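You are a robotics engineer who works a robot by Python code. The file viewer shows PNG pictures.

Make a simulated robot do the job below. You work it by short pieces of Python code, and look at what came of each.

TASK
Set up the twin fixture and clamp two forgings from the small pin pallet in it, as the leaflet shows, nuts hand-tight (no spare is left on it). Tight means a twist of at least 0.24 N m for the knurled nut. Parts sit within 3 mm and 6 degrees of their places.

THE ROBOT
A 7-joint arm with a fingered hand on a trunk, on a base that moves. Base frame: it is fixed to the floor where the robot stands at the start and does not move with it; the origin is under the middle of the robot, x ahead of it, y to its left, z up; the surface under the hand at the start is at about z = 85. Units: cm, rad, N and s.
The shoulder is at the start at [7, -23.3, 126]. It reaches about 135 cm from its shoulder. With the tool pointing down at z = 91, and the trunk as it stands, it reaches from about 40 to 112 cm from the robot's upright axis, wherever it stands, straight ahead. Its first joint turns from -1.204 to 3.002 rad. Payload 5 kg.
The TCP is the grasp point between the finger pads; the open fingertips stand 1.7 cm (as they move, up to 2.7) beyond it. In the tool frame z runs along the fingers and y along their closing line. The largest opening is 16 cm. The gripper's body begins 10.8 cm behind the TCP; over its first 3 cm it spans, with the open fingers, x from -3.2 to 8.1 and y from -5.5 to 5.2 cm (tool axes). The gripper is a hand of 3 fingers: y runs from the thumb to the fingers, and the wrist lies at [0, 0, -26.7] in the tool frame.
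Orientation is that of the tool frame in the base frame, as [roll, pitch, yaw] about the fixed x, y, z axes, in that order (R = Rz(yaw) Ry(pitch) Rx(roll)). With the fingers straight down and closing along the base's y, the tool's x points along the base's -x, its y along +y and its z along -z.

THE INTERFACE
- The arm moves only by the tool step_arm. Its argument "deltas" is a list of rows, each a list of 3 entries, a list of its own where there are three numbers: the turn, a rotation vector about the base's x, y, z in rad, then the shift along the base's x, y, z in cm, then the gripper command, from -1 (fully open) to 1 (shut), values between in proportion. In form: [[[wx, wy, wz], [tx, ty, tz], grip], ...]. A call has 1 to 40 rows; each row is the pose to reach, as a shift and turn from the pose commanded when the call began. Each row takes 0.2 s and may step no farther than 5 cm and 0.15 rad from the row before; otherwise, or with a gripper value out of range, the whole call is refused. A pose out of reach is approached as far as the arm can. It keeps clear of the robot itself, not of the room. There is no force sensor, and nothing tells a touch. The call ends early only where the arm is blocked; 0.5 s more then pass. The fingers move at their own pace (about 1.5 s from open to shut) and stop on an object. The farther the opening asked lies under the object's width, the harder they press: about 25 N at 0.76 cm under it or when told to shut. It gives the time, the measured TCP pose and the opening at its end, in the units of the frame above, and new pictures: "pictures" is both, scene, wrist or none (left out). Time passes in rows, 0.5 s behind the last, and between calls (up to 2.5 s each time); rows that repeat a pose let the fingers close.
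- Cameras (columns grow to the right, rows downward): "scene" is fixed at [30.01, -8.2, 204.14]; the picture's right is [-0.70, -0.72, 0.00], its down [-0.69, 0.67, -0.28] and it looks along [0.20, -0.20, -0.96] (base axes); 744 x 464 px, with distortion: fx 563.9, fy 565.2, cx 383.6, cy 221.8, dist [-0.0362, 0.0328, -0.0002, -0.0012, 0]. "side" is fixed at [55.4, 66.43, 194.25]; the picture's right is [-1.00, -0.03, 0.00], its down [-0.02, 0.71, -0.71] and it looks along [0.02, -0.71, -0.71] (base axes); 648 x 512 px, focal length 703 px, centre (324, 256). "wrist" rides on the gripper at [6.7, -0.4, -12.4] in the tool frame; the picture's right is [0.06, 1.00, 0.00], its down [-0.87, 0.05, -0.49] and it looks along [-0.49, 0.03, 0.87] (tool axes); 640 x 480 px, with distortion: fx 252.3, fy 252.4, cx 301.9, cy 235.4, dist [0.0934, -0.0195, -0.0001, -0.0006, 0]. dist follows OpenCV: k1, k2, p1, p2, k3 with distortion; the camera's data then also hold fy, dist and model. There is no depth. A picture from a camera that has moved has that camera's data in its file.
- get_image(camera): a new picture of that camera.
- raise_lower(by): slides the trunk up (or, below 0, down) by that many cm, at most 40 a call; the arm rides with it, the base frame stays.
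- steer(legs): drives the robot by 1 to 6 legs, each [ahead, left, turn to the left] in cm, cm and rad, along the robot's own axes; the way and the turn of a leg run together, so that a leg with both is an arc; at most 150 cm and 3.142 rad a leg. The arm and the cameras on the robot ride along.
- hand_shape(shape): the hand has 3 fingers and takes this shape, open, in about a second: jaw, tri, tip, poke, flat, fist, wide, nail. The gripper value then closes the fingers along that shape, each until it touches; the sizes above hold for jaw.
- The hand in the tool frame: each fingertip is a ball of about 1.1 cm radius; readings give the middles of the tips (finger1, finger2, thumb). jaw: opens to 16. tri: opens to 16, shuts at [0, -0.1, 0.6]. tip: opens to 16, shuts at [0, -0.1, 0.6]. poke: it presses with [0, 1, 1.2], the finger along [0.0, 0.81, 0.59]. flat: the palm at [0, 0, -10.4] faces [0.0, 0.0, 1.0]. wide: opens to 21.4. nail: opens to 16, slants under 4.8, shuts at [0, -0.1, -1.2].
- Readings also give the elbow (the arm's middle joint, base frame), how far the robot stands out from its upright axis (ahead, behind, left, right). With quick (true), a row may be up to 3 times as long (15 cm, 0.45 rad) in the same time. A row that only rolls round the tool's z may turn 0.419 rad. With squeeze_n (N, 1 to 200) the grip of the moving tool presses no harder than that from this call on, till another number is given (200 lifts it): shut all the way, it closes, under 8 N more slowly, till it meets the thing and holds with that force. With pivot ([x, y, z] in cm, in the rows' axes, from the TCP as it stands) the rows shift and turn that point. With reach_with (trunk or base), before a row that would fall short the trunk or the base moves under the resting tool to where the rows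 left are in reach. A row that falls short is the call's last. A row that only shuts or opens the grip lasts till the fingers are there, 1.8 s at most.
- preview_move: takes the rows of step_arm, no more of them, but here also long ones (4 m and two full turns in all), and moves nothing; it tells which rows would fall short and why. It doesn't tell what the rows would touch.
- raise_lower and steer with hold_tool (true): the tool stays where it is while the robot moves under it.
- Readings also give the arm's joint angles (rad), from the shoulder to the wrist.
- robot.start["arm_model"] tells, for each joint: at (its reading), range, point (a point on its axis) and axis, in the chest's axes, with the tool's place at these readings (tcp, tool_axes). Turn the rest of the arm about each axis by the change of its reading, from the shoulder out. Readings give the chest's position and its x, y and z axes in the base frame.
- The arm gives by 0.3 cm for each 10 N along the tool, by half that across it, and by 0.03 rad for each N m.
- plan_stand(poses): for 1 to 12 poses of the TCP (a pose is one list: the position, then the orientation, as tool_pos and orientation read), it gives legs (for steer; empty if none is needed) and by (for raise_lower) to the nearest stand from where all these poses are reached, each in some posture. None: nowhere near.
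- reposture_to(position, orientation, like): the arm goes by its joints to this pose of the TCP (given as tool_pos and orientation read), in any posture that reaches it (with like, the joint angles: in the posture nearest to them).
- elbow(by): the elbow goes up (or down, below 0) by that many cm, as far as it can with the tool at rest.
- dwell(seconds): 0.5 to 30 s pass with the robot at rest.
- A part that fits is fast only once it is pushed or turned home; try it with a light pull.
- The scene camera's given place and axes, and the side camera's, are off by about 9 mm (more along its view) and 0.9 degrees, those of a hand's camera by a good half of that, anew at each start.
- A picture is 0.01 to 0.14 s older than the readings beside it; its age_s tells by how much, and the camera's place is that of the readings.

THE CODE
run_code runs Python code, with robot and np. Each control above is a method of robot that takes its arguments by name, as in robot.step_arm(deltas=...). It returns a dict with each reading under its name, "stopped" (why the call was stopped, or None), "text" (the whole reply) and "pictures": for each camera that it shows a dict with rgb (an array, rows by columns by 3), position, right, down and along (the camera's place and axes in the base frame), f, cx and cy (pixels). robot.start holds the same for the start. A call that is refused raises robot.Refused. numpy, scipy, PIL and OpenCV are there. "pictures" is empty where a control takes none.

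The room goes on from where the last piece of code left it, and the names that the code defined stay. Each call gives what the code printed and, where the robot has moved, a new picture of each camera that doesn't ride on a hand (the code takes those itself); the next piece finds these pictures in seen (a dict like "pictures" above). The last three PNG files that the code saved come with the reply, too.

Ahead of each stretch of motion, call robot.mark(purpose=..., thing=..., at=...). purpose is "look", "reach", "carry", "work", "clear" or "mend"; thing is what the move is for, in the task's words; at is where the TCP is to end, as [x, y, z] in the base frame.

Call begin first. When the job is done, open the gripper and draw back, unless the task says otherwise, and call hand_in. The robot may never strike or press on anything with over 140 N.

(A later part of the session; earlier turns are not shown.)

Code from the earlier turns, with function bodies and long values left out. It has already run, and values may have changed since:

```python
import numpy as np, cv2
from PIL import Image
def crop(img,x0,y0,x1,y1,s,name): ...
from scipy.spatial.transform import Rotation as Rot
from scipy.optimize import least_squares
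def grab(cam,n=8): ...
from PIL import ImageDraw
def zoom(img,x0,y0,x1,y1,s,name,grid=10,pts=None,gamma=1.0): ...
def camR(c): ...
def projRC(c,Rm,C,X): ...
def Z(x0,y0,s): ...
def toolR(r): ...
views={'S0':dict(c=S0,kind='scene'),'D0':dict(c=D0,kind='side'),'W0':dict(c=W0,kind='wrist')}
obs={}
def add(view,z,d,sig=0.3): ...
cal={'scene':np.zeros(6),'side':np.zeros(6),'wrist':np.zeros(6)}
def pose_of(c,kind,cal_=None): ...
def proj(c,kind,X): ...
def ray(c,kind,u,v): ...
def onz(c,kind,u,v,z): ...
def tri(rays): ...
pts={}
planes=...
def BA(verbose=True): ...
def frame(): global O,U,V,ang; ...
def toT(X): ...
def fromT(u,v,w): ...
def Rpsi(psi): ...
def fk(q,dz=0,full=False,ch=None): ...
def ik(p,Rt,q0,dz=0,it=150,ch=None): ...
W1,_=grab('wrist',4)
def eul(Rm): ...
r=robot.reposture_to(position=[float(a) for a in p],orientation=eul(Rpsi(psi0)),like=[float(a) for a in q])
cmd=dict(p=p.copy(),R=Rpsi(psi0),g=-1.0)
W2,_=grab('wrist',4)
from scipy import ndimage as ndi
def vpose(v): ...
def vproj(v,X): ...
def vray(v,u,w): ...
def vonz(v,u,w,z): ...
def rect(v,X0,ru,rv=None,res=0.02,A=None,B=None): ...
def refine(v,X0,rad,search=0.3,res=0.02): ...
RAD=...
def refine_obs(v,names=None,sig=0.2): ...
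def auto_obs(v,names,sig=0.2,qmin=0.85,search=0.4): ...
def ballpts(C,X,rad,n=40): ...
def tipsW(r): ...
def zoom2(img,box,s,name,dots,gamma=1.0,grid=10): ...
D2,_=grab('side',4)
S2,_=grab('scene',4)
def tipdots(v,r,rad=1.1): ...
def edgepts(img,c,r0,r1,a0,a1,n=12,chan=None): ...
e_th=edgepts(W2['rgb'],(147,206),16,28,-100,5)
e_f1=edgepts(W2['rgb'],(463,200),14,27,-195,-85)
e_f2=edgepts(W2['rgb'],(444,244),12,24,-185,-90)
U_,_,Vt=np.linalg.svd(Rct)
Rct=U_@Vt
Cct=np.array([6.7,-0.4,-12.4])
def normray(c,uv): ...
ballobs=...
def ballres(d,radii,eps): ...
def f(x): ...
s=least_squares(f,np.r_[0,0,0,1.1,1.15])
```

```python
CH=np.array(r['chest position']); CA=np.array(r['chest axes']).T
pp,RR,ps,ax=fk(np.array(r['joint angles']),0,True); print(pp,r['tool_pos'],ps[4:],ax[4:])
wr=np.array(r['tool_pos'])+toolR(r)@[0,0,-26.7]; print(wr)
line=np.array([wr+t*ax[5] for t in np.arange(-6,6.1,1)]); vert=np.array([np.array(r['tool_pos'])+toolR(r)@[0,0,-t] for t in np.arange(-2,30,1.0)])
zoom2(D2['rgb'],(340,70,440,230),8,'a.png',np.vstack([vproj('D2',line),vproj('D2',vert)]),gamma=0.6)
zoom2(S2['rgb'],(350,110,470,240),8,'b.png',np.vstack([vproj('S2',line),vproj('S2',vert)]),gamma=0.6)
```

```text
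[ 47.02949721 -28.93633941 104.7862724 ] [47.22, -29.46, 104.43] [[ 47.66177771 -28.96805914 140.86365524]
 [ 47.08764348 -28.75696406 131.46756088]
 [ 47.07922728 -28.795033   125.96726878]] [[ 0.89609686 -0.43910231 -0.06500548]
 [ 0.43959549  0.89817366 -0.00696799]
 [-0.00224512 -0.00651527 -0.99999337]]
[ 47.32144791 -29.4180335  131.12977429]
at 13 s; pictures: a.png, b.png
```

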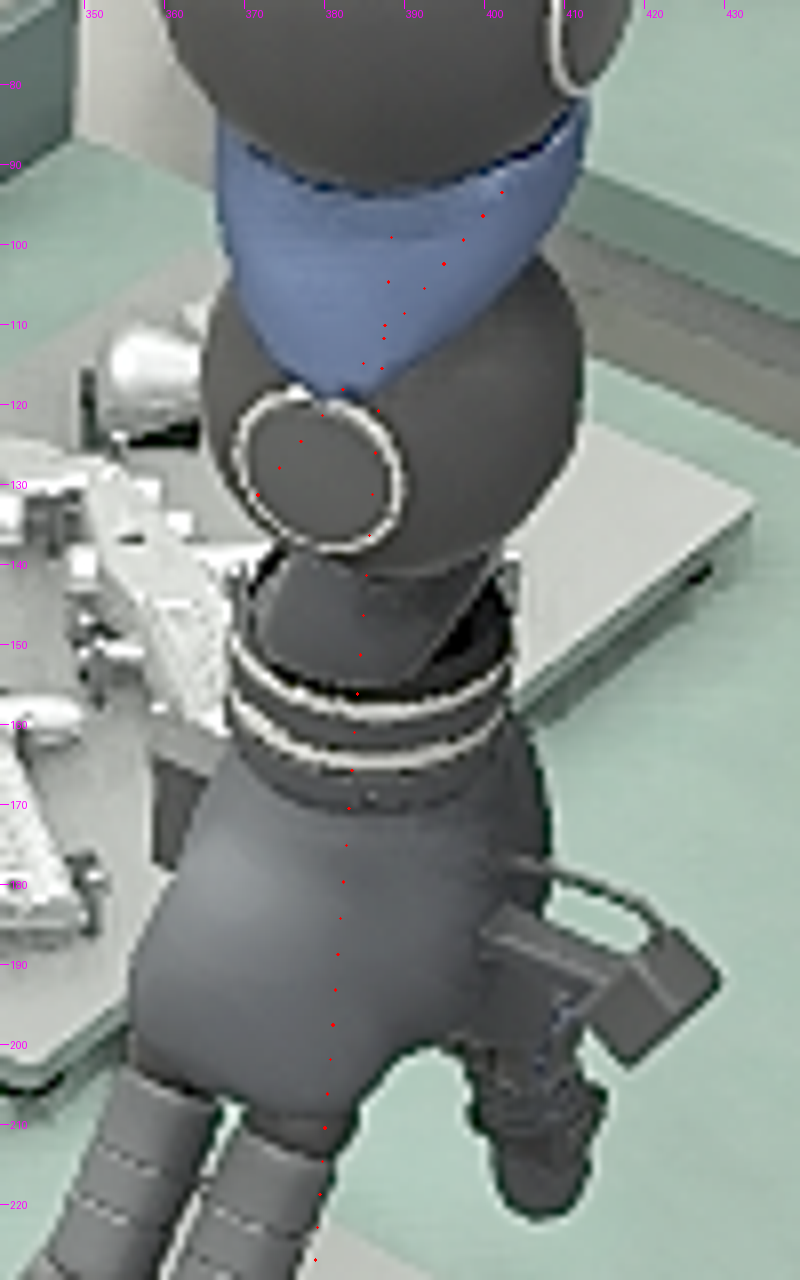

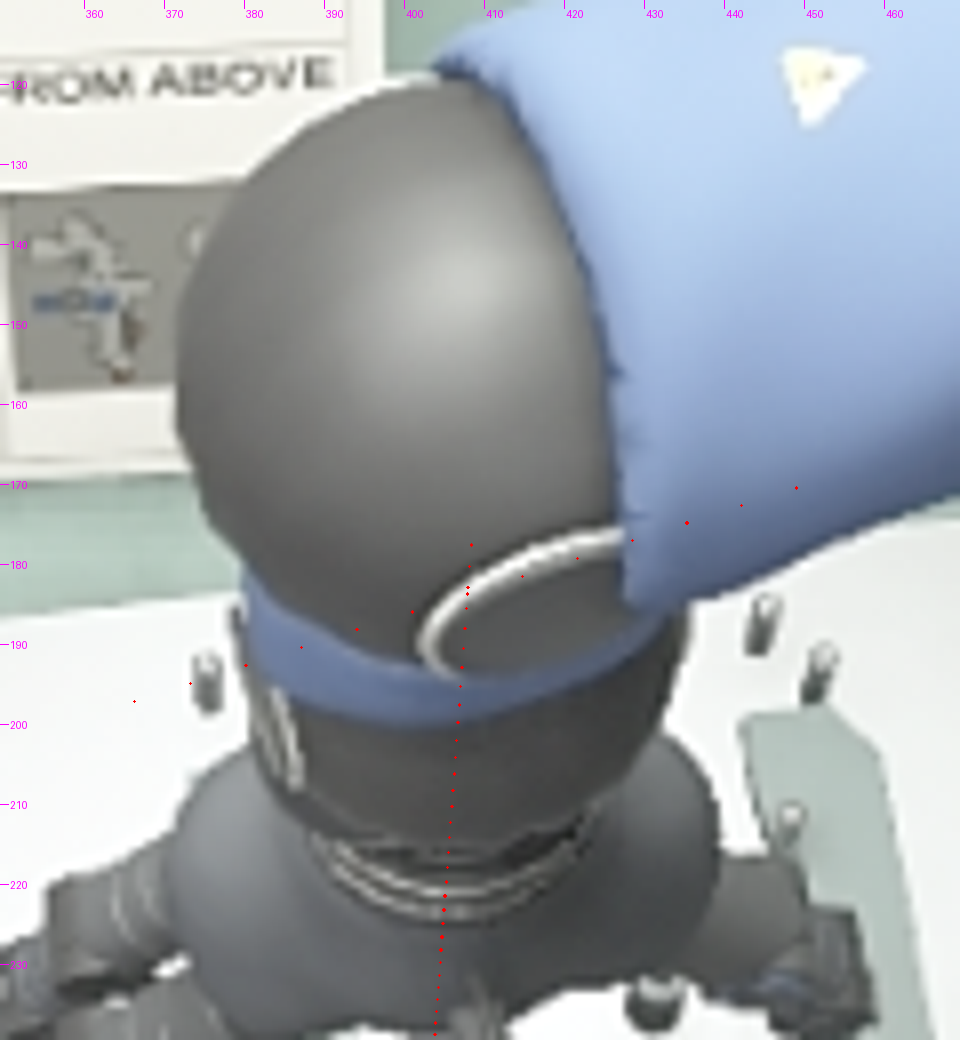

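```python
known=[('D2',wr,(388.4,117.5),1.2)]
def BA(verbose=True,show=None):
    names=sorted({k for _,k in obs}); names=[n for n in names if sum(1 for (v,k) in obs if k==n)>=2]
    for n in names:
        if n not in pts: pts[n]=tri([vray(v,*o[:2]) for (v,k),o in obs.items() if k==n])
    kinds=['scene','side','wrist']; wv=[v for v in views if views[v]['kind']=='wrist' and any(a==v for a,_ in obs)]
    nb=len(ballobs); o1=18+6*len(wv); off=o1+2+3*nb
    x0=np.concatenate([cal[k] for k in kinds]+[views[v].get('e',np.zeros(6)) for v in wv]+[[1.05,1.13],np.zeros(3*nb)]+[pts[n] for n in names])
    byv={v:[(names.index(k),o) for (vv,k),o in obs.items() if vv==v and k in names] for v in views}
    byv={v:([i for i,_ in l],np.array([o for _,o in l]),camR(views[v]['c'])) for v,l in byv.items() if l}
    pli=[[names.index(n) for n in pl if n in names] for pl in planes]
    def res(x):
        c={k:x[6*i:6*i+6] for i,k in enumerate(kinds)}; cr={k:Rot.from_rotvec(c[k][:3]).as_matrix() for k in c}; X=x[off:].reshape(-1,3); out=[]
        for v,(ii,o,R0_) in byv.items():
            k=views[v]['kind']; Rm=cr[k]@R0_; C=views[v]['c']['position']+R0_.T@c[k][3:]
            if v in wv:
                e=x[18+6*wv.index(v):24+6*wv.index(v)]; Rm=cv2.Rodrigues(e[:3])[0]@Rm; C=C+e[3:]
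            out.append(((projRC(views[v]['c'],Rm,C,X[ii])-o[:,:2])/o[:,2:3]).ravel())
        for k,(sr,st) in zip(kinds,[(0.01,0.7),(0.01,0.7),(0.006,0.5)]): out.append(c[k]/np.array([sr]*3+[st]*3))
        out.append((x[18:o1].reshape(-1,6)/np.array([SE_R]*3+[SE_T]*3)).ravel())
        for ii in pli: z=X[ii,2]; out.append((z-z.mean())/0.02)
        eps=x[o1+2:off].reshape(-1,3); out+= [ballres(c['wrist'],x[o1:o1+2],eps),eps.ravel()/0.04,(x[o1:o1+2]-[1.08,1.15])/0.05]
        for v,Xk,uv,sg in known:
            Rm,C=pose_of(views[v]['c'],views[v]['kind'],c); out.append((projRC(views[v]['c'],Rm,C,Xk)[0]-uv)/sg)
        return np.concatenate(out)
    s=least_squares(res,x0,loss='soft_l1',f_scale=2,x_scale='jac')
    for i,k in enumerate(kinds): cal[k]=s.x[6*i:6*i+6]
    for i,n in enumerate(names): pts[n]=s.x[off+3*i:off+3*i+3]
    for i,v in enumerate(wv): views[v]['e']=s.x[18+6*i:24+6*i]
    frame()
    if verbose:
        cov=np.linalg.inv(s.jac.T@s.jac); sd_=np.sqrt(np.diag(cov))
        print('rms',np.sqrt(np.mean(s.fun**2)),'radii',s.x[o1:o1+2],'ang',np.degrees(ang),'O',O)
        for i,k in enumerate(kinds): print(k,cal[k].round(4),sd_[6*i:6*i+6].round(4))
        for v in wv: print(v,views[v]['e'].round(4))
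        for i,n in enumerate(names):
            if show is None or n in show: print(n,pts[n].round(2),toT(pts[n]).round(2),sd_[off+3*i:off+3*i+3].round(2))
    return s
SE_R,SE_T=0.002,0.06
s=BA()
```

```text
rms 0.34167418432579394 radii [1.01796191 1.13217488] ang -38.48384322250013 O [ 49.196681   -36.49409268  87.21630607]
scene [-0.0107  0.0089 -0.0086  0.5423  0.022   0.1308] [0.0037 0.0032 0.0025 0.381  0.4323 0.2305]
side [-0.0073 -0.0055 -0.0002 -0.2029 -0.1991  0.9099] [0.002  0.0024 0.0022 0.3322 0.2895 0.3563]
wrist [ 0.0044 -0.0033  0.0021 -0.2046  0.7287 -0.9595] [0.0022 0.0019 0.0023 0.0536 0.045  0.0561]
W0 [-0.001  -0.0005 -0.0003 -0.042  -0.0177  0.0488]
W1 [ 0.0029 -0.0009  0.0008  0.032   0.0091  0.0031]
W2 [-0.001   0.0007  0.0003  0.0166  0.0109 -0.0392]
F1 [ 66.94 -31.5   87.22] [-14.95  10.78  -0.  ] [0.11 0.09 0.13]
F2 [ 48.33 -54.89  87.21] [14.94 10.76 -0.  ] [0.1  0.08 0.13]
F3 [ 31.45 -41.5   87.22] [ 14.96 -10.77   0.  ] [0.08 0.08 0.13]
F4 [ 50.07 -18.09  87.22] [-14.95 -10.77   0.  ] [0.09 0.09 0.13]
HA1 [ 47.69 -30.37  87.22] [-3.85 -4.99  0.  ] [0.08 0.08 0.13]
HA2 [ 44.83 -25.91  87.21] [ -5.57 -10.    -0.  ] [0.08 0.08 0.13]
HB1 [ 38.26 -42.24  87.22] [11.31 -4.99  0.01] [0.08 0.08 0.13]
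HB2 [ 35.42 -37.79  87.22] [ 9.59 -9.98  0.  ] [0.08 0.08 0.13]
T1 [84.3  -6.93 86.04] [-44.99   9.08  -1.18] [0.17 0.15 0.13]
T2 [ 70.53 -24.27  86.03] [-22.84   9.09  -1.18] [0.12 0.1  0.13]
T3 [ 56.31 -12.98  86.04] [-22.83  -9.07  -1.18] [0.1  0.1  0.13]
T4 [70.09  4.37 86.04] [-44.99  -9.08  -1.18] [0.15 0.15 0.13]
gA1 [ 61.15 -35.5   90.24] [-8.22  8.74  3.02] [0.14 0.12 0.22]
gA2 [ 59.03 -35.47  90.31] [-6.92  7.06  3.09] [0.13 0.12 0.22]
gA3 [ 56.67 -31.62  90.29] [-8.46  2.82  3.07] [0.12 0.11 0.22]
gA4 [ 49.   -25.52  90.38] [-8.47 -6.98  3.17] [0.1  0.09 0.21]
gB1 [ 51.73 -47.39  90.2 ] [6.95 8.76 2.98] [0.12 0.19 0.27]
gB2 [ 49.64 -47.41  90.23] [8.27 7.14 3.02] [0.12 0.2  0.28]
gB3 [ 47.19 -43.57  90.24] [6.78 2.83 3.03] [0.11 0.19 0.3 ]
gB4 [ 39.59 -37.34  90.42] [ 6.64 -6.99  3.2 ] [0.09 0.15 0.3 ]
heelA [ 55.94 -25.95  92.01] [-12.45  -1.29   4.79] [0.11 0.08 0.18]
heelB [ 46.53 -37.83  92.07] [ 2.7  -1.26  4.85] [0.09 0.14 0.28]
n1 [ 68.19 -11.85  87.92] [-31.12  -0.47   0.7 ] [0.13 0.13 0.18]
n2 [ 64.78 -16.27  87.89] [-25.53  -0.39   0.67] [0.12 0.12 0.18]
p1 [69.84 -0.11 91.51] [-41.33  -6.48   4.29] [0.16 0.16 0.17]
p2 [66.73 -4.01 91.51] [-36.34  -6.49   4.29] [0.15 0.16 0.17]
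p3 [63.66 -7.91 91.51] [-31.38  -6.47   4.29] [0.14 0.15 0.17]
p4 [ 60.56 -11.77  91.51] [-26.43  -6.5    4.29] [0.14 0.15 0.17]
s1a [79.76 -7.17 87.98] [-41.98   5.68   0.76] [0.15 0.14 0.13]
s1b [77.98 -9.31 87.98] [-39.19   5.62   0.76] [0.15 0.14 0.13]
s2a [ 73.99 -16.36  87.98] [-31.19   6.88   0.76] [0.13 0.12 0.13]
s2b [ 72.28 -18.55  87.98] [-28.41   6.9    0.76] [0.13 0.12 0.13]
studA [ 54.28 -28.13  94.37] [-9.71 -1.23  7.15] [0.12 0.08 0.2 ]
studB [ 44.8  -40.06  94.38] [ 5.53 -1.22  7.17] [0.08 0.17 0.28]
w1 [75.12 -3.09 87.28] [-42.28  -0.49   0.06] [0.16 0.15 0.18]
w2 [70.15 -6.75 86.94] [-36.32  -2.11  -0.28] [0.14 0.14 0.18]
at 13 s; pictures: none, as the robot has not moved
```

```python
def G(w): return float(np.clip(1-2*w/16.0,-1,1))
def make_rows(wps,vmax=4.0,wmax=0.13,acc=1.6,blend=3.0,roll=False):
    # wps: list of (p,R,g); corner-rounded path, eased speed; returns absolute rows
    Pn=[cmd['p']]+[np.array(w[0],float) for w in wps]; Rn=[cmd['R']]+[w[1] for w in wps]; Gn=[cmd['g']]+[w[2] for w in wps]
    rv=[np.zeros(3)]
    for a,b in zip(Rn[:-1],Rn[1:]): rv.append(rv[-1]+Rot.from_matrix(b@a.T).as_rotvec())
    K=np.c_[np.array(Pn),np.array(rv)*vmax/wmax]
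    seg=np.maximum(np.maximum(np.linalg.norm(np.diff(K[:,:3],axis=0),axis=1),np.linalg.norm(np.diff(K[:,3:],axis=0),axis=1)),1e-6); S=np.r_[0,np.cumsum(seg)]; L=S[-1]
    K=np.c_[K,Gn]
    def at(s_):
        for i in range(1,len(S)-1):
            b=min(blend,seg[i-1]/2,seg[i]/2)
            if abs(s_-S[i])<b:
                t=(s_-S[i]+b)/(2*b); A=K[i]-(K[i]-K[i-1])*b/seg[i-1]; B=K[i]+(K[i+1]-K[i])*b/seg[i]
                return (1-t)**2*A+2*t*(1-t)*K[i]+t*t*B
        return np.array([np.interp(s_,S,K[:,j]) for j in range(7)])
    v=min(vmax,np.sqrt(L*acc)); T=L/v+v/acc; n=max(1,int(np.ceil(T))); rows=[]
    for k in range(1,n+1):
        t=T*k/n; ta=v/acc
        s_=0.5*acc*t*t if t<ta else (L-0.5*acc*(T-t)**2 if t>T-ta else 0.5*acc*ta*ta+v*(t-ta))
        x=at(min(s_,L)); rows.append((x[:3],Rot.from_rotvec(x[3:6]*wmax/vmax).as_matrix()@cmd['R'],float(x[6])))
    rows[-1]=(Pn[-1],Rn[-1],Gn[-1]); return rows
def to_deltas(rows): return [[[float(a) for a in Rot.from_matrix(R_@cmd['R'].T).as_rotvec()],[float(a) for a in p_-cmd['p']],float(np.clip(g_,-1,1))] for p_,R_,g_ in rows]
log=[]
def run(rows,preview=True,**kw):
    global r
    d=to_deltas(rows)
    if preview:
        t=robot.preview_move(deltas=d)['text']
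        if 'fall short' in t and not t.startswith('no'): print('PREVIEW',t); raise RuntimeError('short')
    r=robot.step_arm(deltas=d,**kw)
    cmd['p'],cmd['R'],cmd['g']=np.array(rows[-1][0]),rows[-1][1],rows[-1][2]
    er=Rot.from_matrix(toolR(r)@cmd['R'].T).as_rotvec()
    print('t',r['clock'],'stopped',r['stopped'],'pos',r['tool_pos'],'err',(np.array(r['tool_pos'])-cmd['p']).round(2),er.round(3),'w',r['gripper_width'],'tips',r['fingertips'],'q',r['joint angles'])
    log.append((dict(cmd),r)); return r
def go(wps,**kw):
    k2={k:kw.pop(k) for k in list(kw) if k in('squeeze_n','preview')}
    return run(make_rows(wps,**kw),**k2)
def hold(g,n=1,**kw): return run([(cmd['p'],cmd['R'],g)]*n,preview=False,**kw)
psiV=ang+np.pi/2; RV=Rpsi(psiV); RU=Rpsi(ang); Zh=np.array([0,0,1.0])
rows=make_rows([(pts['p4']+[0,0,5.5],RV,G(3.4))]); print(len(rows)); print(robot.preview_move(deltas=to_deltas(rows))['text'])
```

```text
15
every row is in reach
fingertips at the last pose, as now bent (base frame): [[52.6, -7.3, 96.4], [54.4, -5.0, 96.4], [67.8, -17.5, 96.5]]
at 13 s; pictures: scene, side
```

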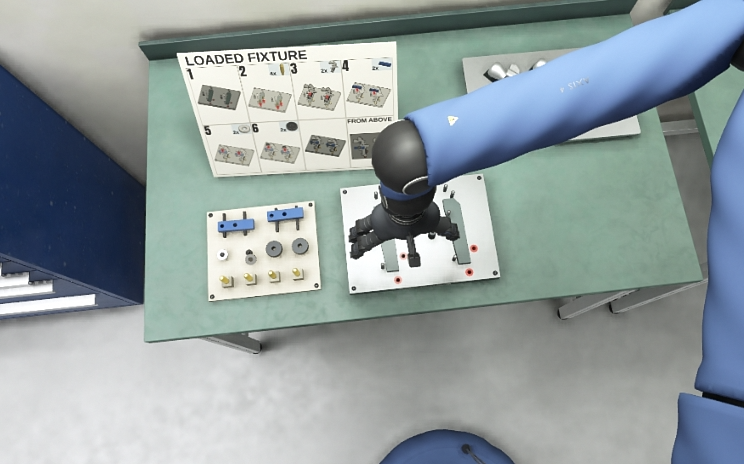

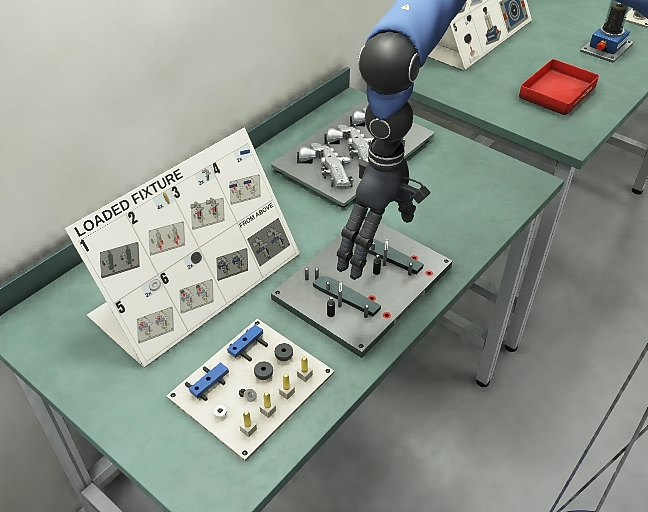

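```python
robot.mark(purpose='reach',thing='locating pin',at=[float(a) for a in pts['p4']+[0,0,-0.9]])
run(rows)
nW=[3]
def snap(n=4):
    name='W%d'%nW[0]; nW[0]+=1
    W,_=grab('wrist',n); W['r']=r; W['cmd']=dict(cmd); views[name]=dict(c=W,kind='wrist'); return name
v=snap(); print(v)
zoom2(views[v]['c']['rgb'],(0,0,640,480),2,'a.png',np.vstack([tipdots(v,r,1.05)]+[vproj(v,pts[k]) for k in pts]),grid=50)
```

```text
t 17.0 stopped None pos [60.64, -11.87, 97.12] err [ 0.08 -0.1   0.11] [0.001 0.003 0.001] w 3.54 tips [[1.58, 2.71, 0.53], [-1.46, 2.67, 0.62], [-0.03, -2.91, 0.41]] q [1.719, 0.586, -2.117, 1.857, -1.094, -0.009, 0.333]
W3
at 17 s; pictures: scene, side, a.png
```

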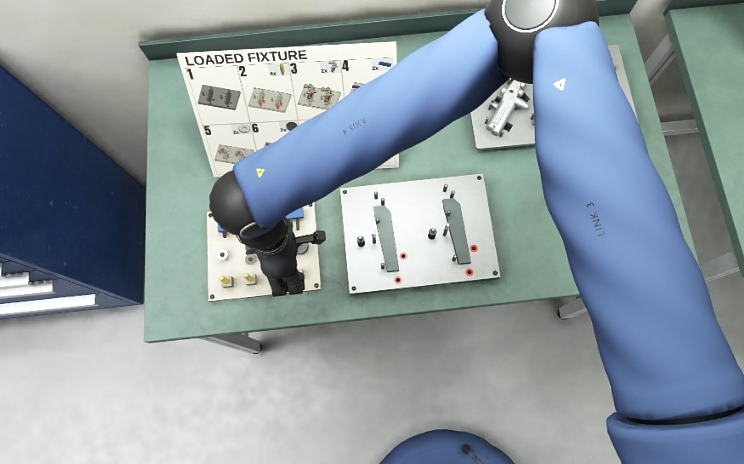

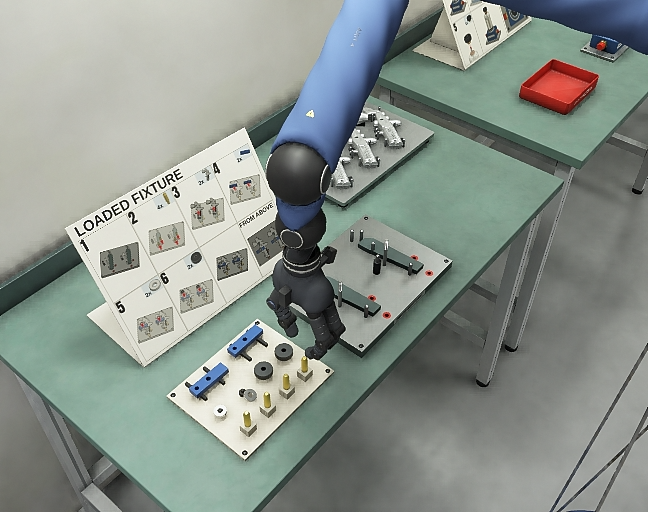

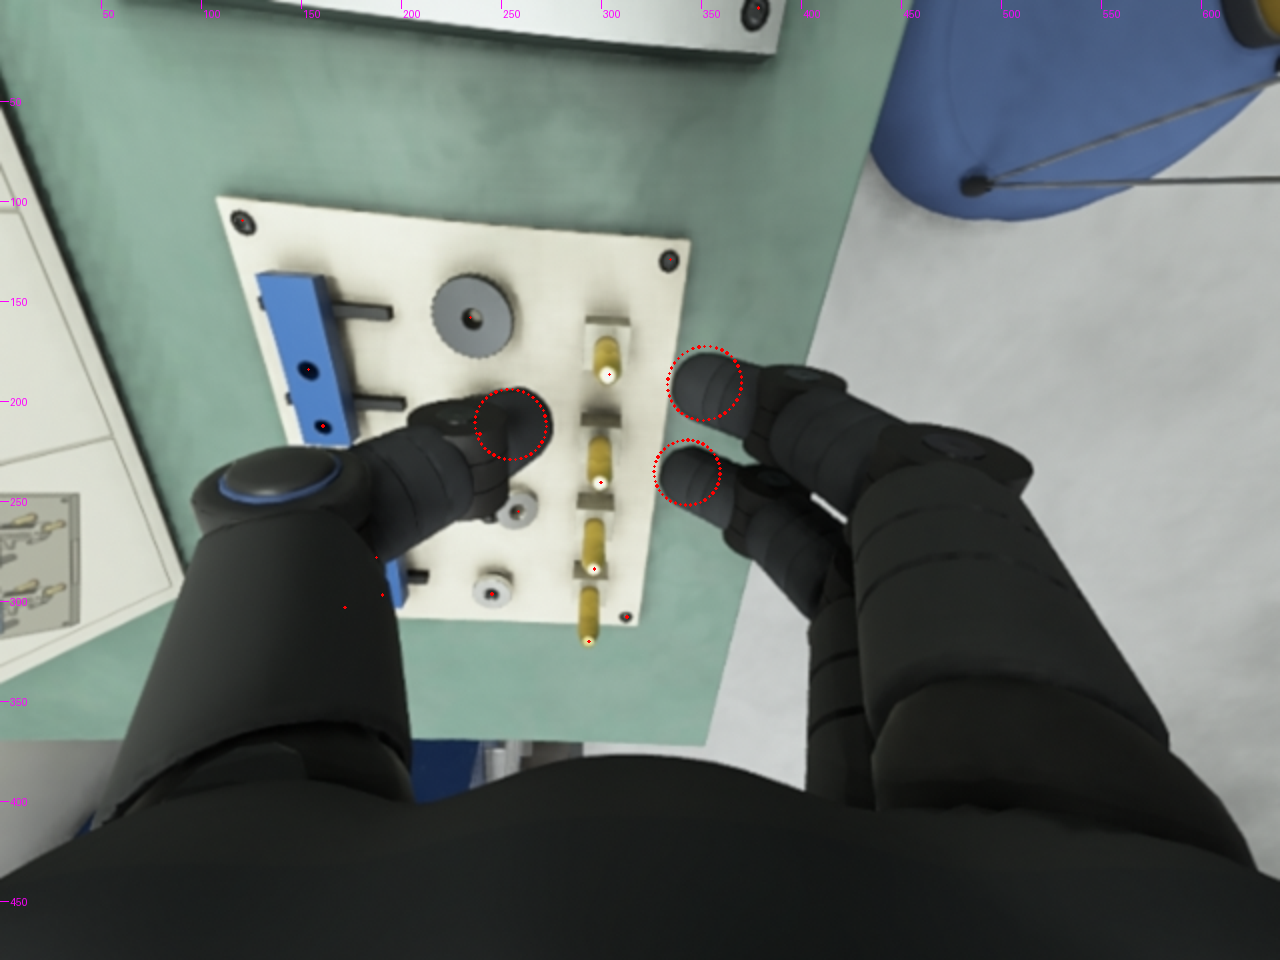

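```python
auto_obs('W3',['F4','T2','T3','T4','s2a','s2b'],0.2)
img=views['W3']['c']['rgb']
zoom(img,230,140,380,260,9,'a.png',gamma=0.7)
zoom(img,205,225,330,330,10,'b.png')
Dn,_=grab('side',4); zoom(Dn['rgb'],255,270,365,390,10,'c.png',gamma=0.6)
```

```text
T2 [0.5 1.3] 0.98  | T3 [-0.7  0.9] 0.99  | T4 [-0.5  0.1] 0.95  | s2a [0.2 0.6] 0.99  | s2b [0.  0.7] 0.99  |
at 17 s; pictures: a.png, b.png, c.png
```

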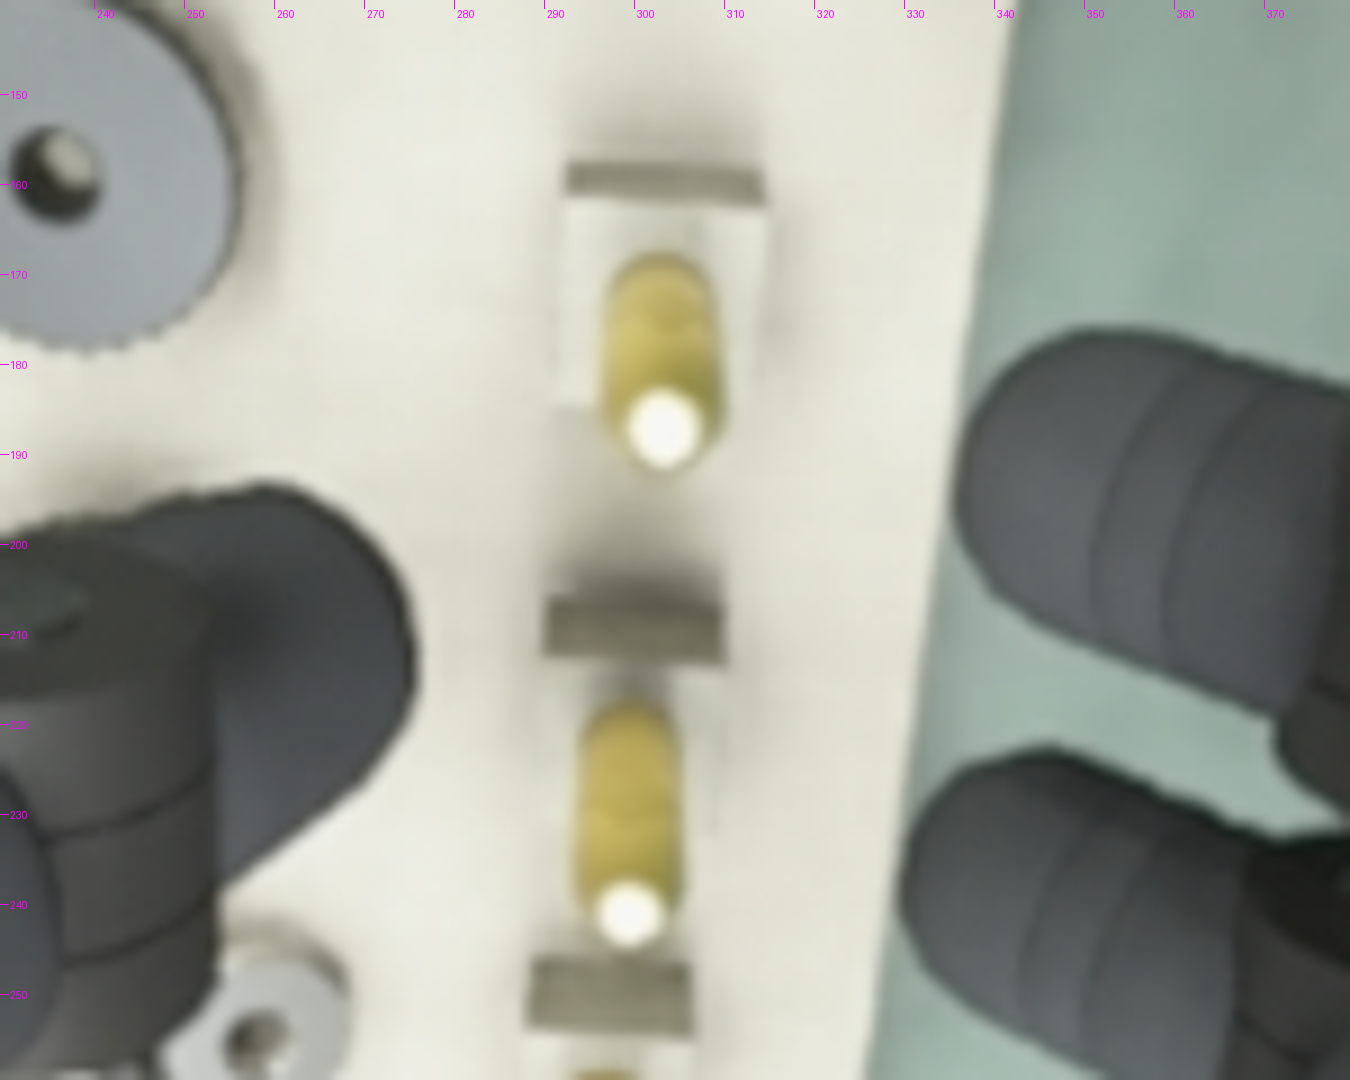

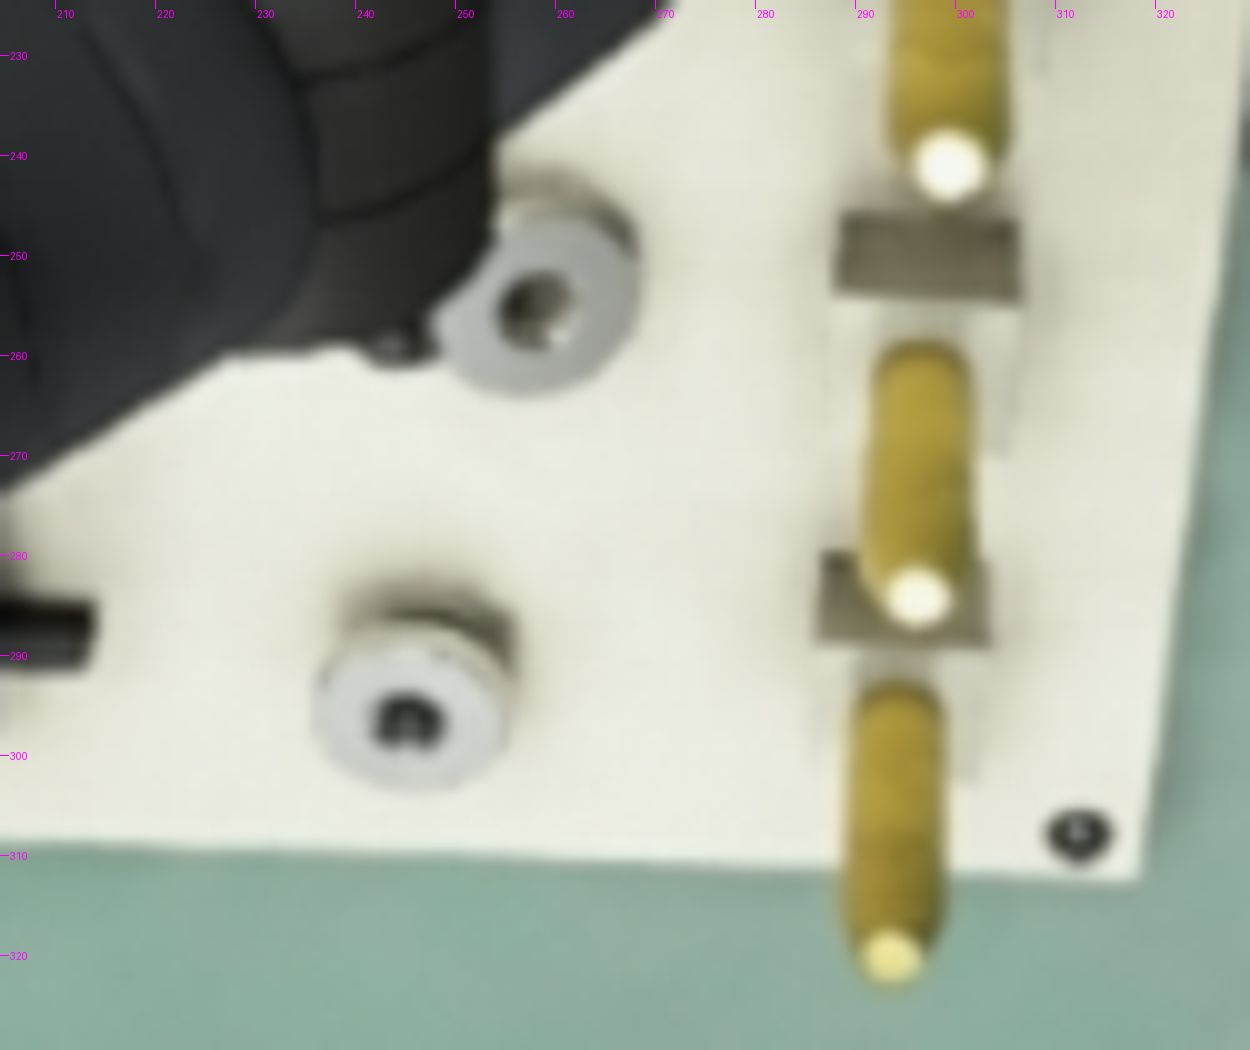

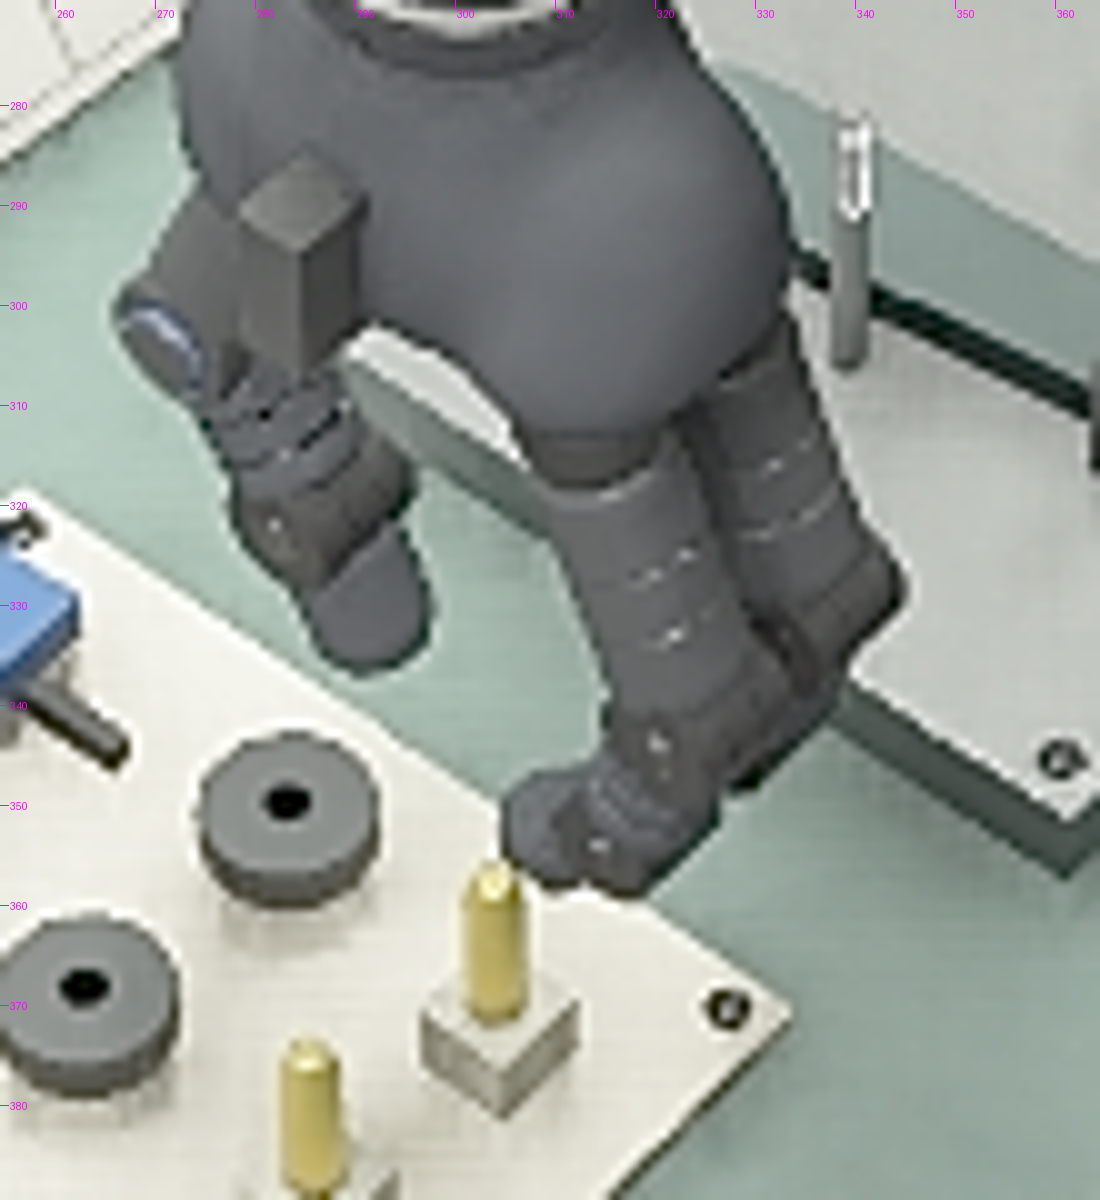

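```python
add('W3',Z(230,140,9),dict(p4=(664,429),p3=(629,914)),0.25); add('W3',Z(205,225,10),dict(p2=(917,597),p1=(891,957),w1=(409,722),w2=(536,311)),0.3)
add('W2',Z(0,0,2),dict(p4=(1049,342),p3=(1154,346),p2=(1259,351)),0.7)
add('W3',Z(230,140,9),dict(n2=(56,175)),0.3)
s=BA(show=['p1','p2','p3','p4','HA1','HA2','HB1','HB2','w1','w2','n2','T2','T3'])
def mount():
    d=cal['wrist']; return Rot.from_rotvec(d[:3]).as_matrix()@Rct, Cct+Rct.T@d[3:]
def toolpose(v):
    Rm,C=vpose(v); Rc,Cc=mount(); Rt=Rm.T@Rc; return C-Rt@Cc,Rt
def report(v):
    p_,R_=toolpose(v); c=views[v]['c']['cmd']; rr=views[v]['c']['r']
    print(v,'tool',p_.round(2),'minus cmd',(p_-c['p']).round(2),Rot.from_matrix(R_@c['R'].T).as_rotvec().round(4),'minus reading',(p_-rr['tool_pos']).round(2)); return p_-c['p']
off=report('W3')
print(toolpose('W2')[0],W2['r']['tool_pos'])
# holder top height
print(tri([vray('W3',*Z(230,140,9)(766,207)),vray('D0',*Z(162,312,8)(1207,462))]))
```

```text
rms 0.3557969415364253 radii [1.01529429 1.1361131 ] ang -38.524179472021856 O [ 49.22431572 -36.47803648  87.12489479]
scene [-0.0108  0.0091 -0.0093  0.5314  0.0523  0.0307] [0.0035 0.003  0.002  0.3638 0.414  0.1821]
side [-0.0071 -0.0059 -0.0006 -0.3034 -0.1668  0.711 ] [0.0019 0.0022 0.0018 0.291  0.2731 0.2695]
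wrist [ 0.004  -0.0028  0.0016 -0.1879  0.7332 -0.9583] [0.0019 0.0016 0.002  0.0436 0.0403 0.0547]
W0 [-0.0009 -0.0003 -0.0002 -0.0418 -0.0224  0.0474]
W1 [ 0.0031 -0.0011  0.0008  0.0299  0.0092  0.007 ]
W2 [-0.0011  0.0003 -0.      0.0336  0.0178 -0.0753]
W3 [-0.0002 -0.0001  0.     -0.0172 -0.0046  0.0251]
HA1 [ 47.71 -30.35  87.13] [-3.86 -5.    0.  ] [0.06 0.06 0.1 ]
HA2 [ 44.86 -25.88  87.12] [ -5.57 -10.02  -0.  ] [0.06 0.06 0.1 ]
HB1 [ 38.26 -42.23  87.13] [11.33 -5.    0.01] [0.07 0.07 0.1 ]
HB2 [ 35.42 -37.77  87.13] [  9.61 -10.     0.  ] [0.07 0.07 0.1 ]
T2 [ 70.6  -24.24  85.94] [-22.89   9.11  -1.19] [0.08 0.07 0.1 ]
T3 [ 56.36 -12.93  85.94] [-22.87  -9.08  -1.18] [0.06 0.06 0.1 ]
n2 [ 64.77 -16.19  87.81] [-25.56  -0.47   0.68] [0.08 0.07 0.13]
p1 [69.93 -0.06 91.4 ] [-41.39  -6.49   4.27] [0.09 0.1  0.1 ]
p2 [66.83 -3.96 91.4 ] [-36.4   -6.48   4.27] [0.08 0.09 0.1 ]
p3 [63.73 -7.84 91.4 ] [-31.44  -6.49   4.27] [0.07 0.08 0.1 ]
p4 [ 60.63 -11.74  91.4 ] [-26.46  -6.48   4.27] [0.06 0.07 0.1 ]
w1 [75.21 -3.04 87.19] [-42.35  -0.5    0.06] [0.1  0.1  0.11]
w2 [70.25 -6.71 86.84] [-36.39  -2.09  -0.28] [0.09 0.09 0.11]
W3 tool [ 60.6  -11.8   97.14] minus cmd [ 0.05 -0.03  0.13] [0.0029 0.0029 0.0016] minus reading [-0.04  0.07  0.02]
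[ 47.18121121 -29.37267366 104.3784908 ] [47.22, -29.46, 104.43]
[ 59.16482821 -11.9472575   87.58280381]
at 17 s; pictures: none, as the robot has not moved
```

```python
yV=RV[:,1]
tp=pts['p4']-0.5*yV; tp[2]=90.4; tp=tp-off
rows=make_rows([(tp,RV,G(2.6))],vmax=2.5,acc=1.2)
rows+=[(tp,RV,1.0)]
run(rows,squeeze_n=20)
v=snap(); print(v)
zoom2(views[v]['c']['rgb'],(200,130,400,280),6,'a.png',np.vstack([tipdots(v,r,1.05)]+[vproj(v,pts[k]) for k in pts]),gamma=0.7)
Dn,_=grab('side',4); zoom(Dn['rgb'],255,300,365,410,10,'c.png',gamma=0.6)
```

```text
t 19.9 stopped None pos [61.0, -12.02, 90.35] err [ 0.03 -0.    0.08] [0.002 0.004 0.   ] w 0.01 tips [[1.5, 0.55, 0.53], [-1.49, 0.55, 0.54], [-0.06, -0.93, 0.41]] q [1.623, 0.564, -2.14, 1.782, -1.033, -0.066, 0.286]
W4
at 20 s; pictures: scene, side, a.png, c.png
```

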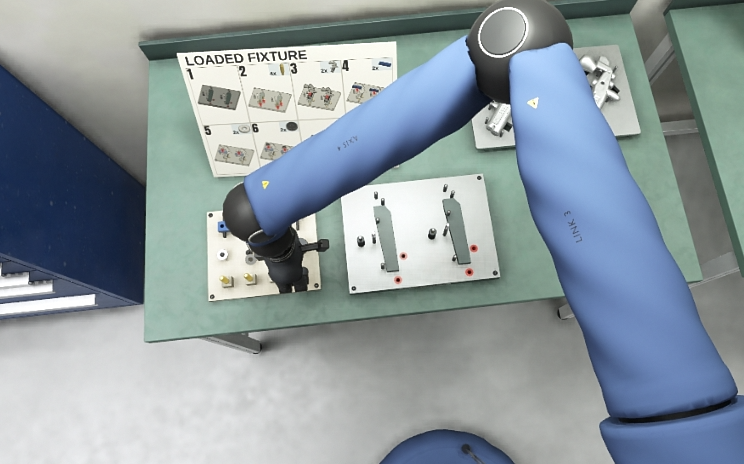

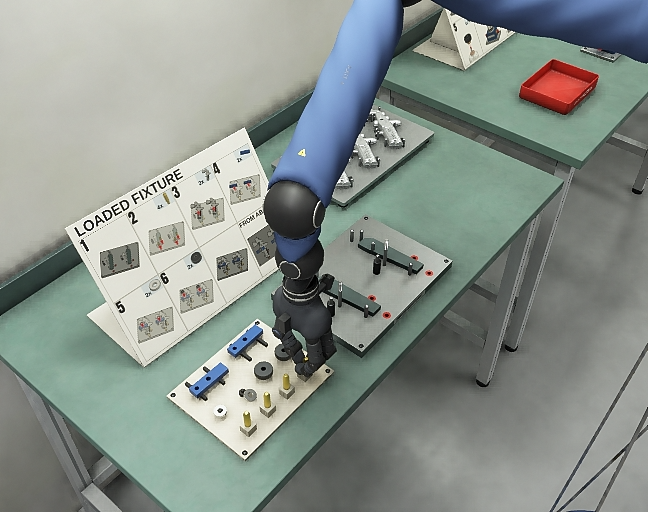

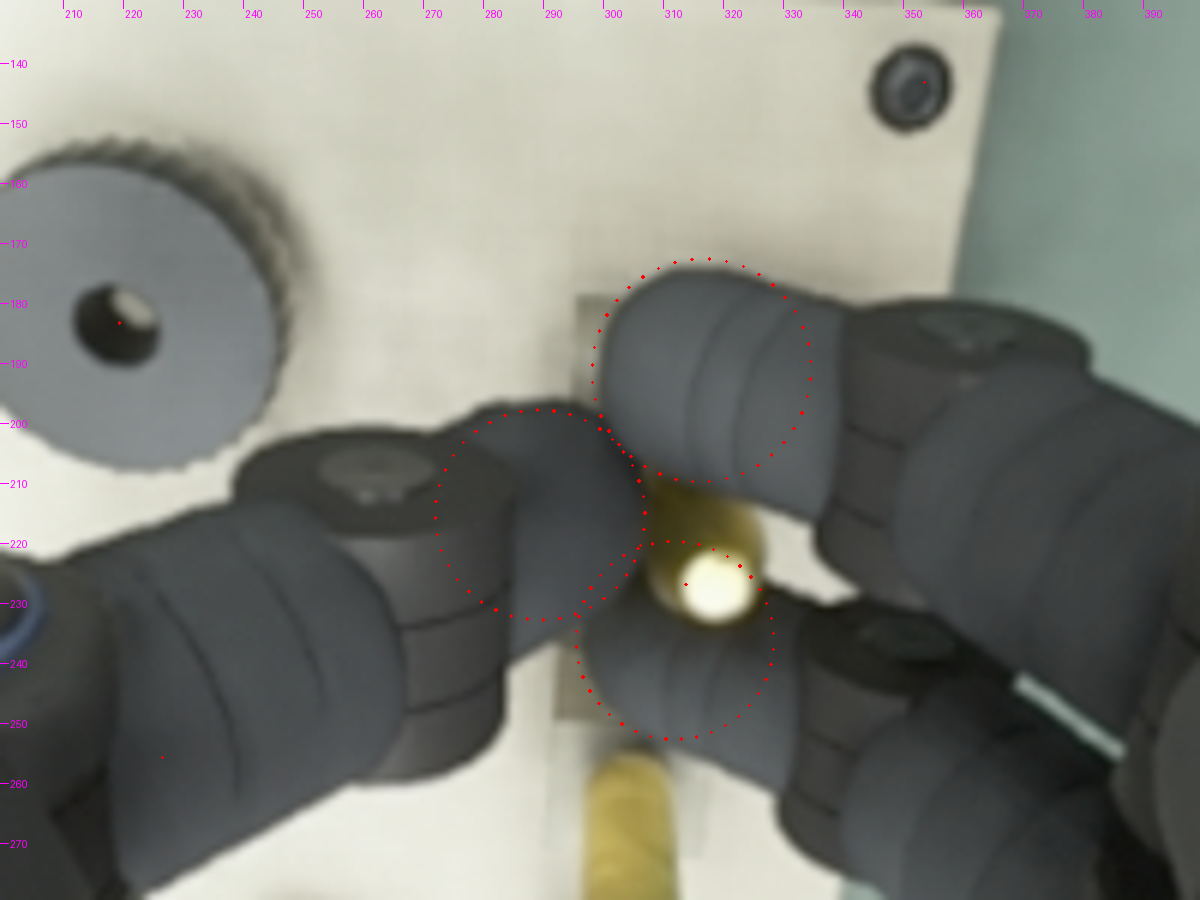

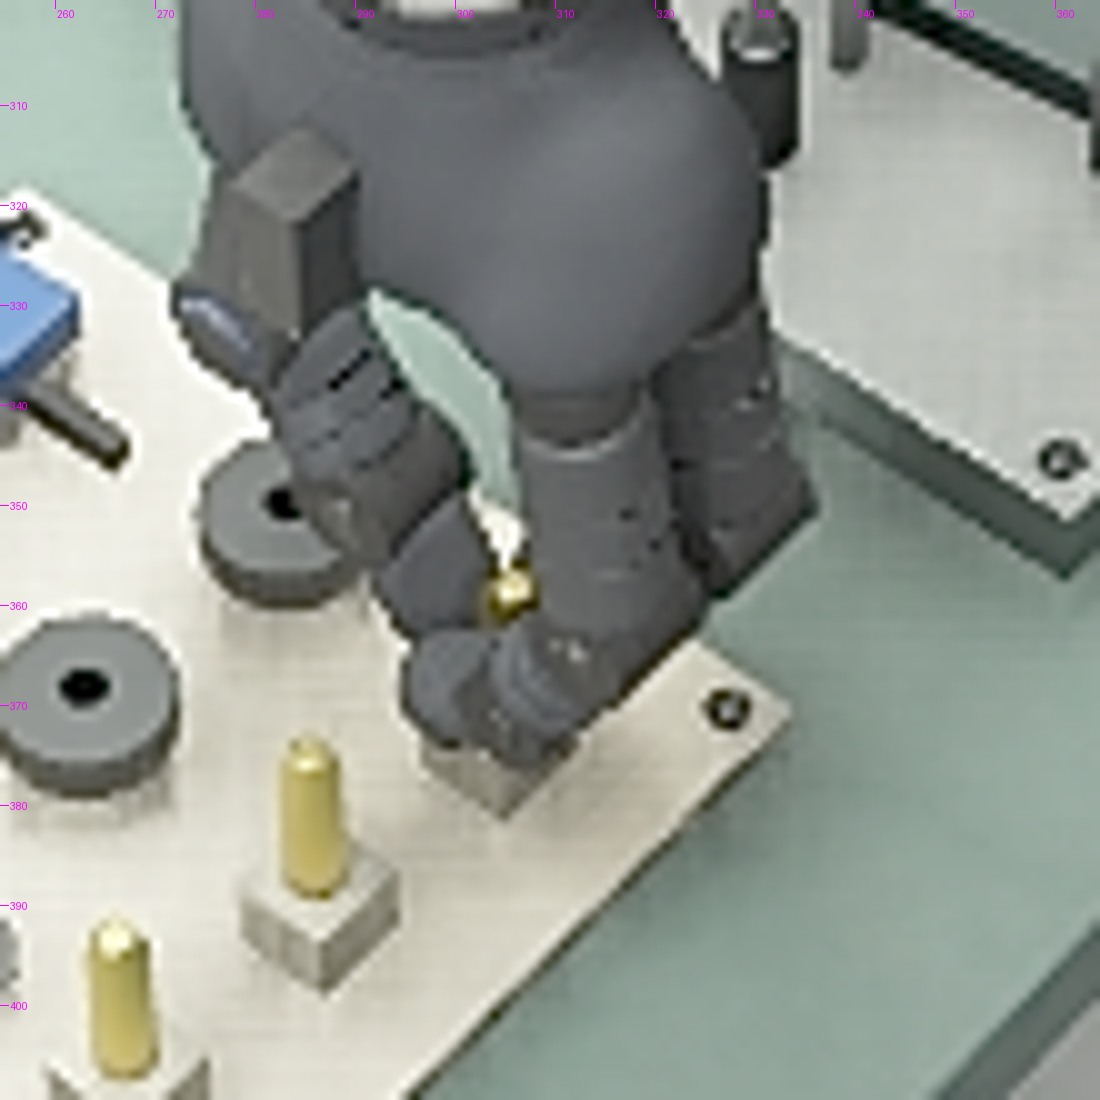

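```python
def localize(v,names=None,search=0.3,qmin=0.9,quiet=False):
    names=names or list(RAD); views[v]['e']=np.zeros(6); L=[]
    for k in names:
        Rm,C=vpose(v)
        if (Rm@(pts[k]-C))[2]<3: continue
        uv=vproj(v,pts[k])[0]
        if not(10<uv[0]<630 and 10<uv[1]<400): continue
        if views[v]['c']['rgb'][int(uv[1])-14:int(uv[1])+15,int(uv[0])-14:int(uv[0])+15].mean()<60: continue
        X,q=refine(v,pts[k],RAD[k],search)
        if q>qmin and np.linalg.norm(X-pts[k])<search*1.1: L.append((k,vproj(v,X)[0],q))
    def f(e):
        views[v]['e']=e
        return np.concatenate([(vproj(v,pts[k])[0]-uv)/0.25 for k,uv,_ in L]+[e[:3]/0.0025,e[3:]/0.08])
    s=least_squares(f,np.zeros(6),loss='soft_l1',f_scale=2); views[v]['e']=s.x
    for k,uv,_ in L: obs[(v,k)]=(uv[0],uv[1],0.25)
    if not quiet: print(v,[(k,round(q,2)) for k,_,q in L],'res',(s.fun[:-6]*0.25).round(2),'e',s.x.round(4))
    return report(v)
off=localize('W4')
X=vonz('W4',*Z(200,130,6)(718,587),pts['p4'][2]); print(toT(X)-toT(pts['p4']))
def intool(v,X): p_,R_=toolpose(v); return R_.T@(X-p_)
print(intool('W4',X),intool('W4',pts['p4']))
zoom2(views['W4']['c']['rgb'],(0,0,640,480),2,'a.png',np.vstack([vproj('W4',pts[k]) for k in pts]),grid=50)
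```

```text
W4 [('T2', np.float64(0.95)), ('T3', np.float64(0.98)), ('T4', np.float64(0.95)), ('s2a', np.float64(0.99)), ('s2b', np.float64(0.99))] res [ 0.   -0.08  0.04 -0.05  0.06  0.02 -0.03  0.1   0.01  0.03] e [ 0.0001 -0.0007  0.001  -0.1309 -0.0203  0.1791]
W4 tool [ 60.94 -12.02  90.38] minus cmd [-0.03 -0.01  0.11] [0.0023 0.0057 0.0011] minus reading [-0.06 -0.    0.03]
[-0.00653963 -0.41960109  0.        ]
[-0.03549152  0.84343321 -1.01291524] [-0.02819786  0.42385171 -1.01536504]
at 20 s; pictures: a.png
```

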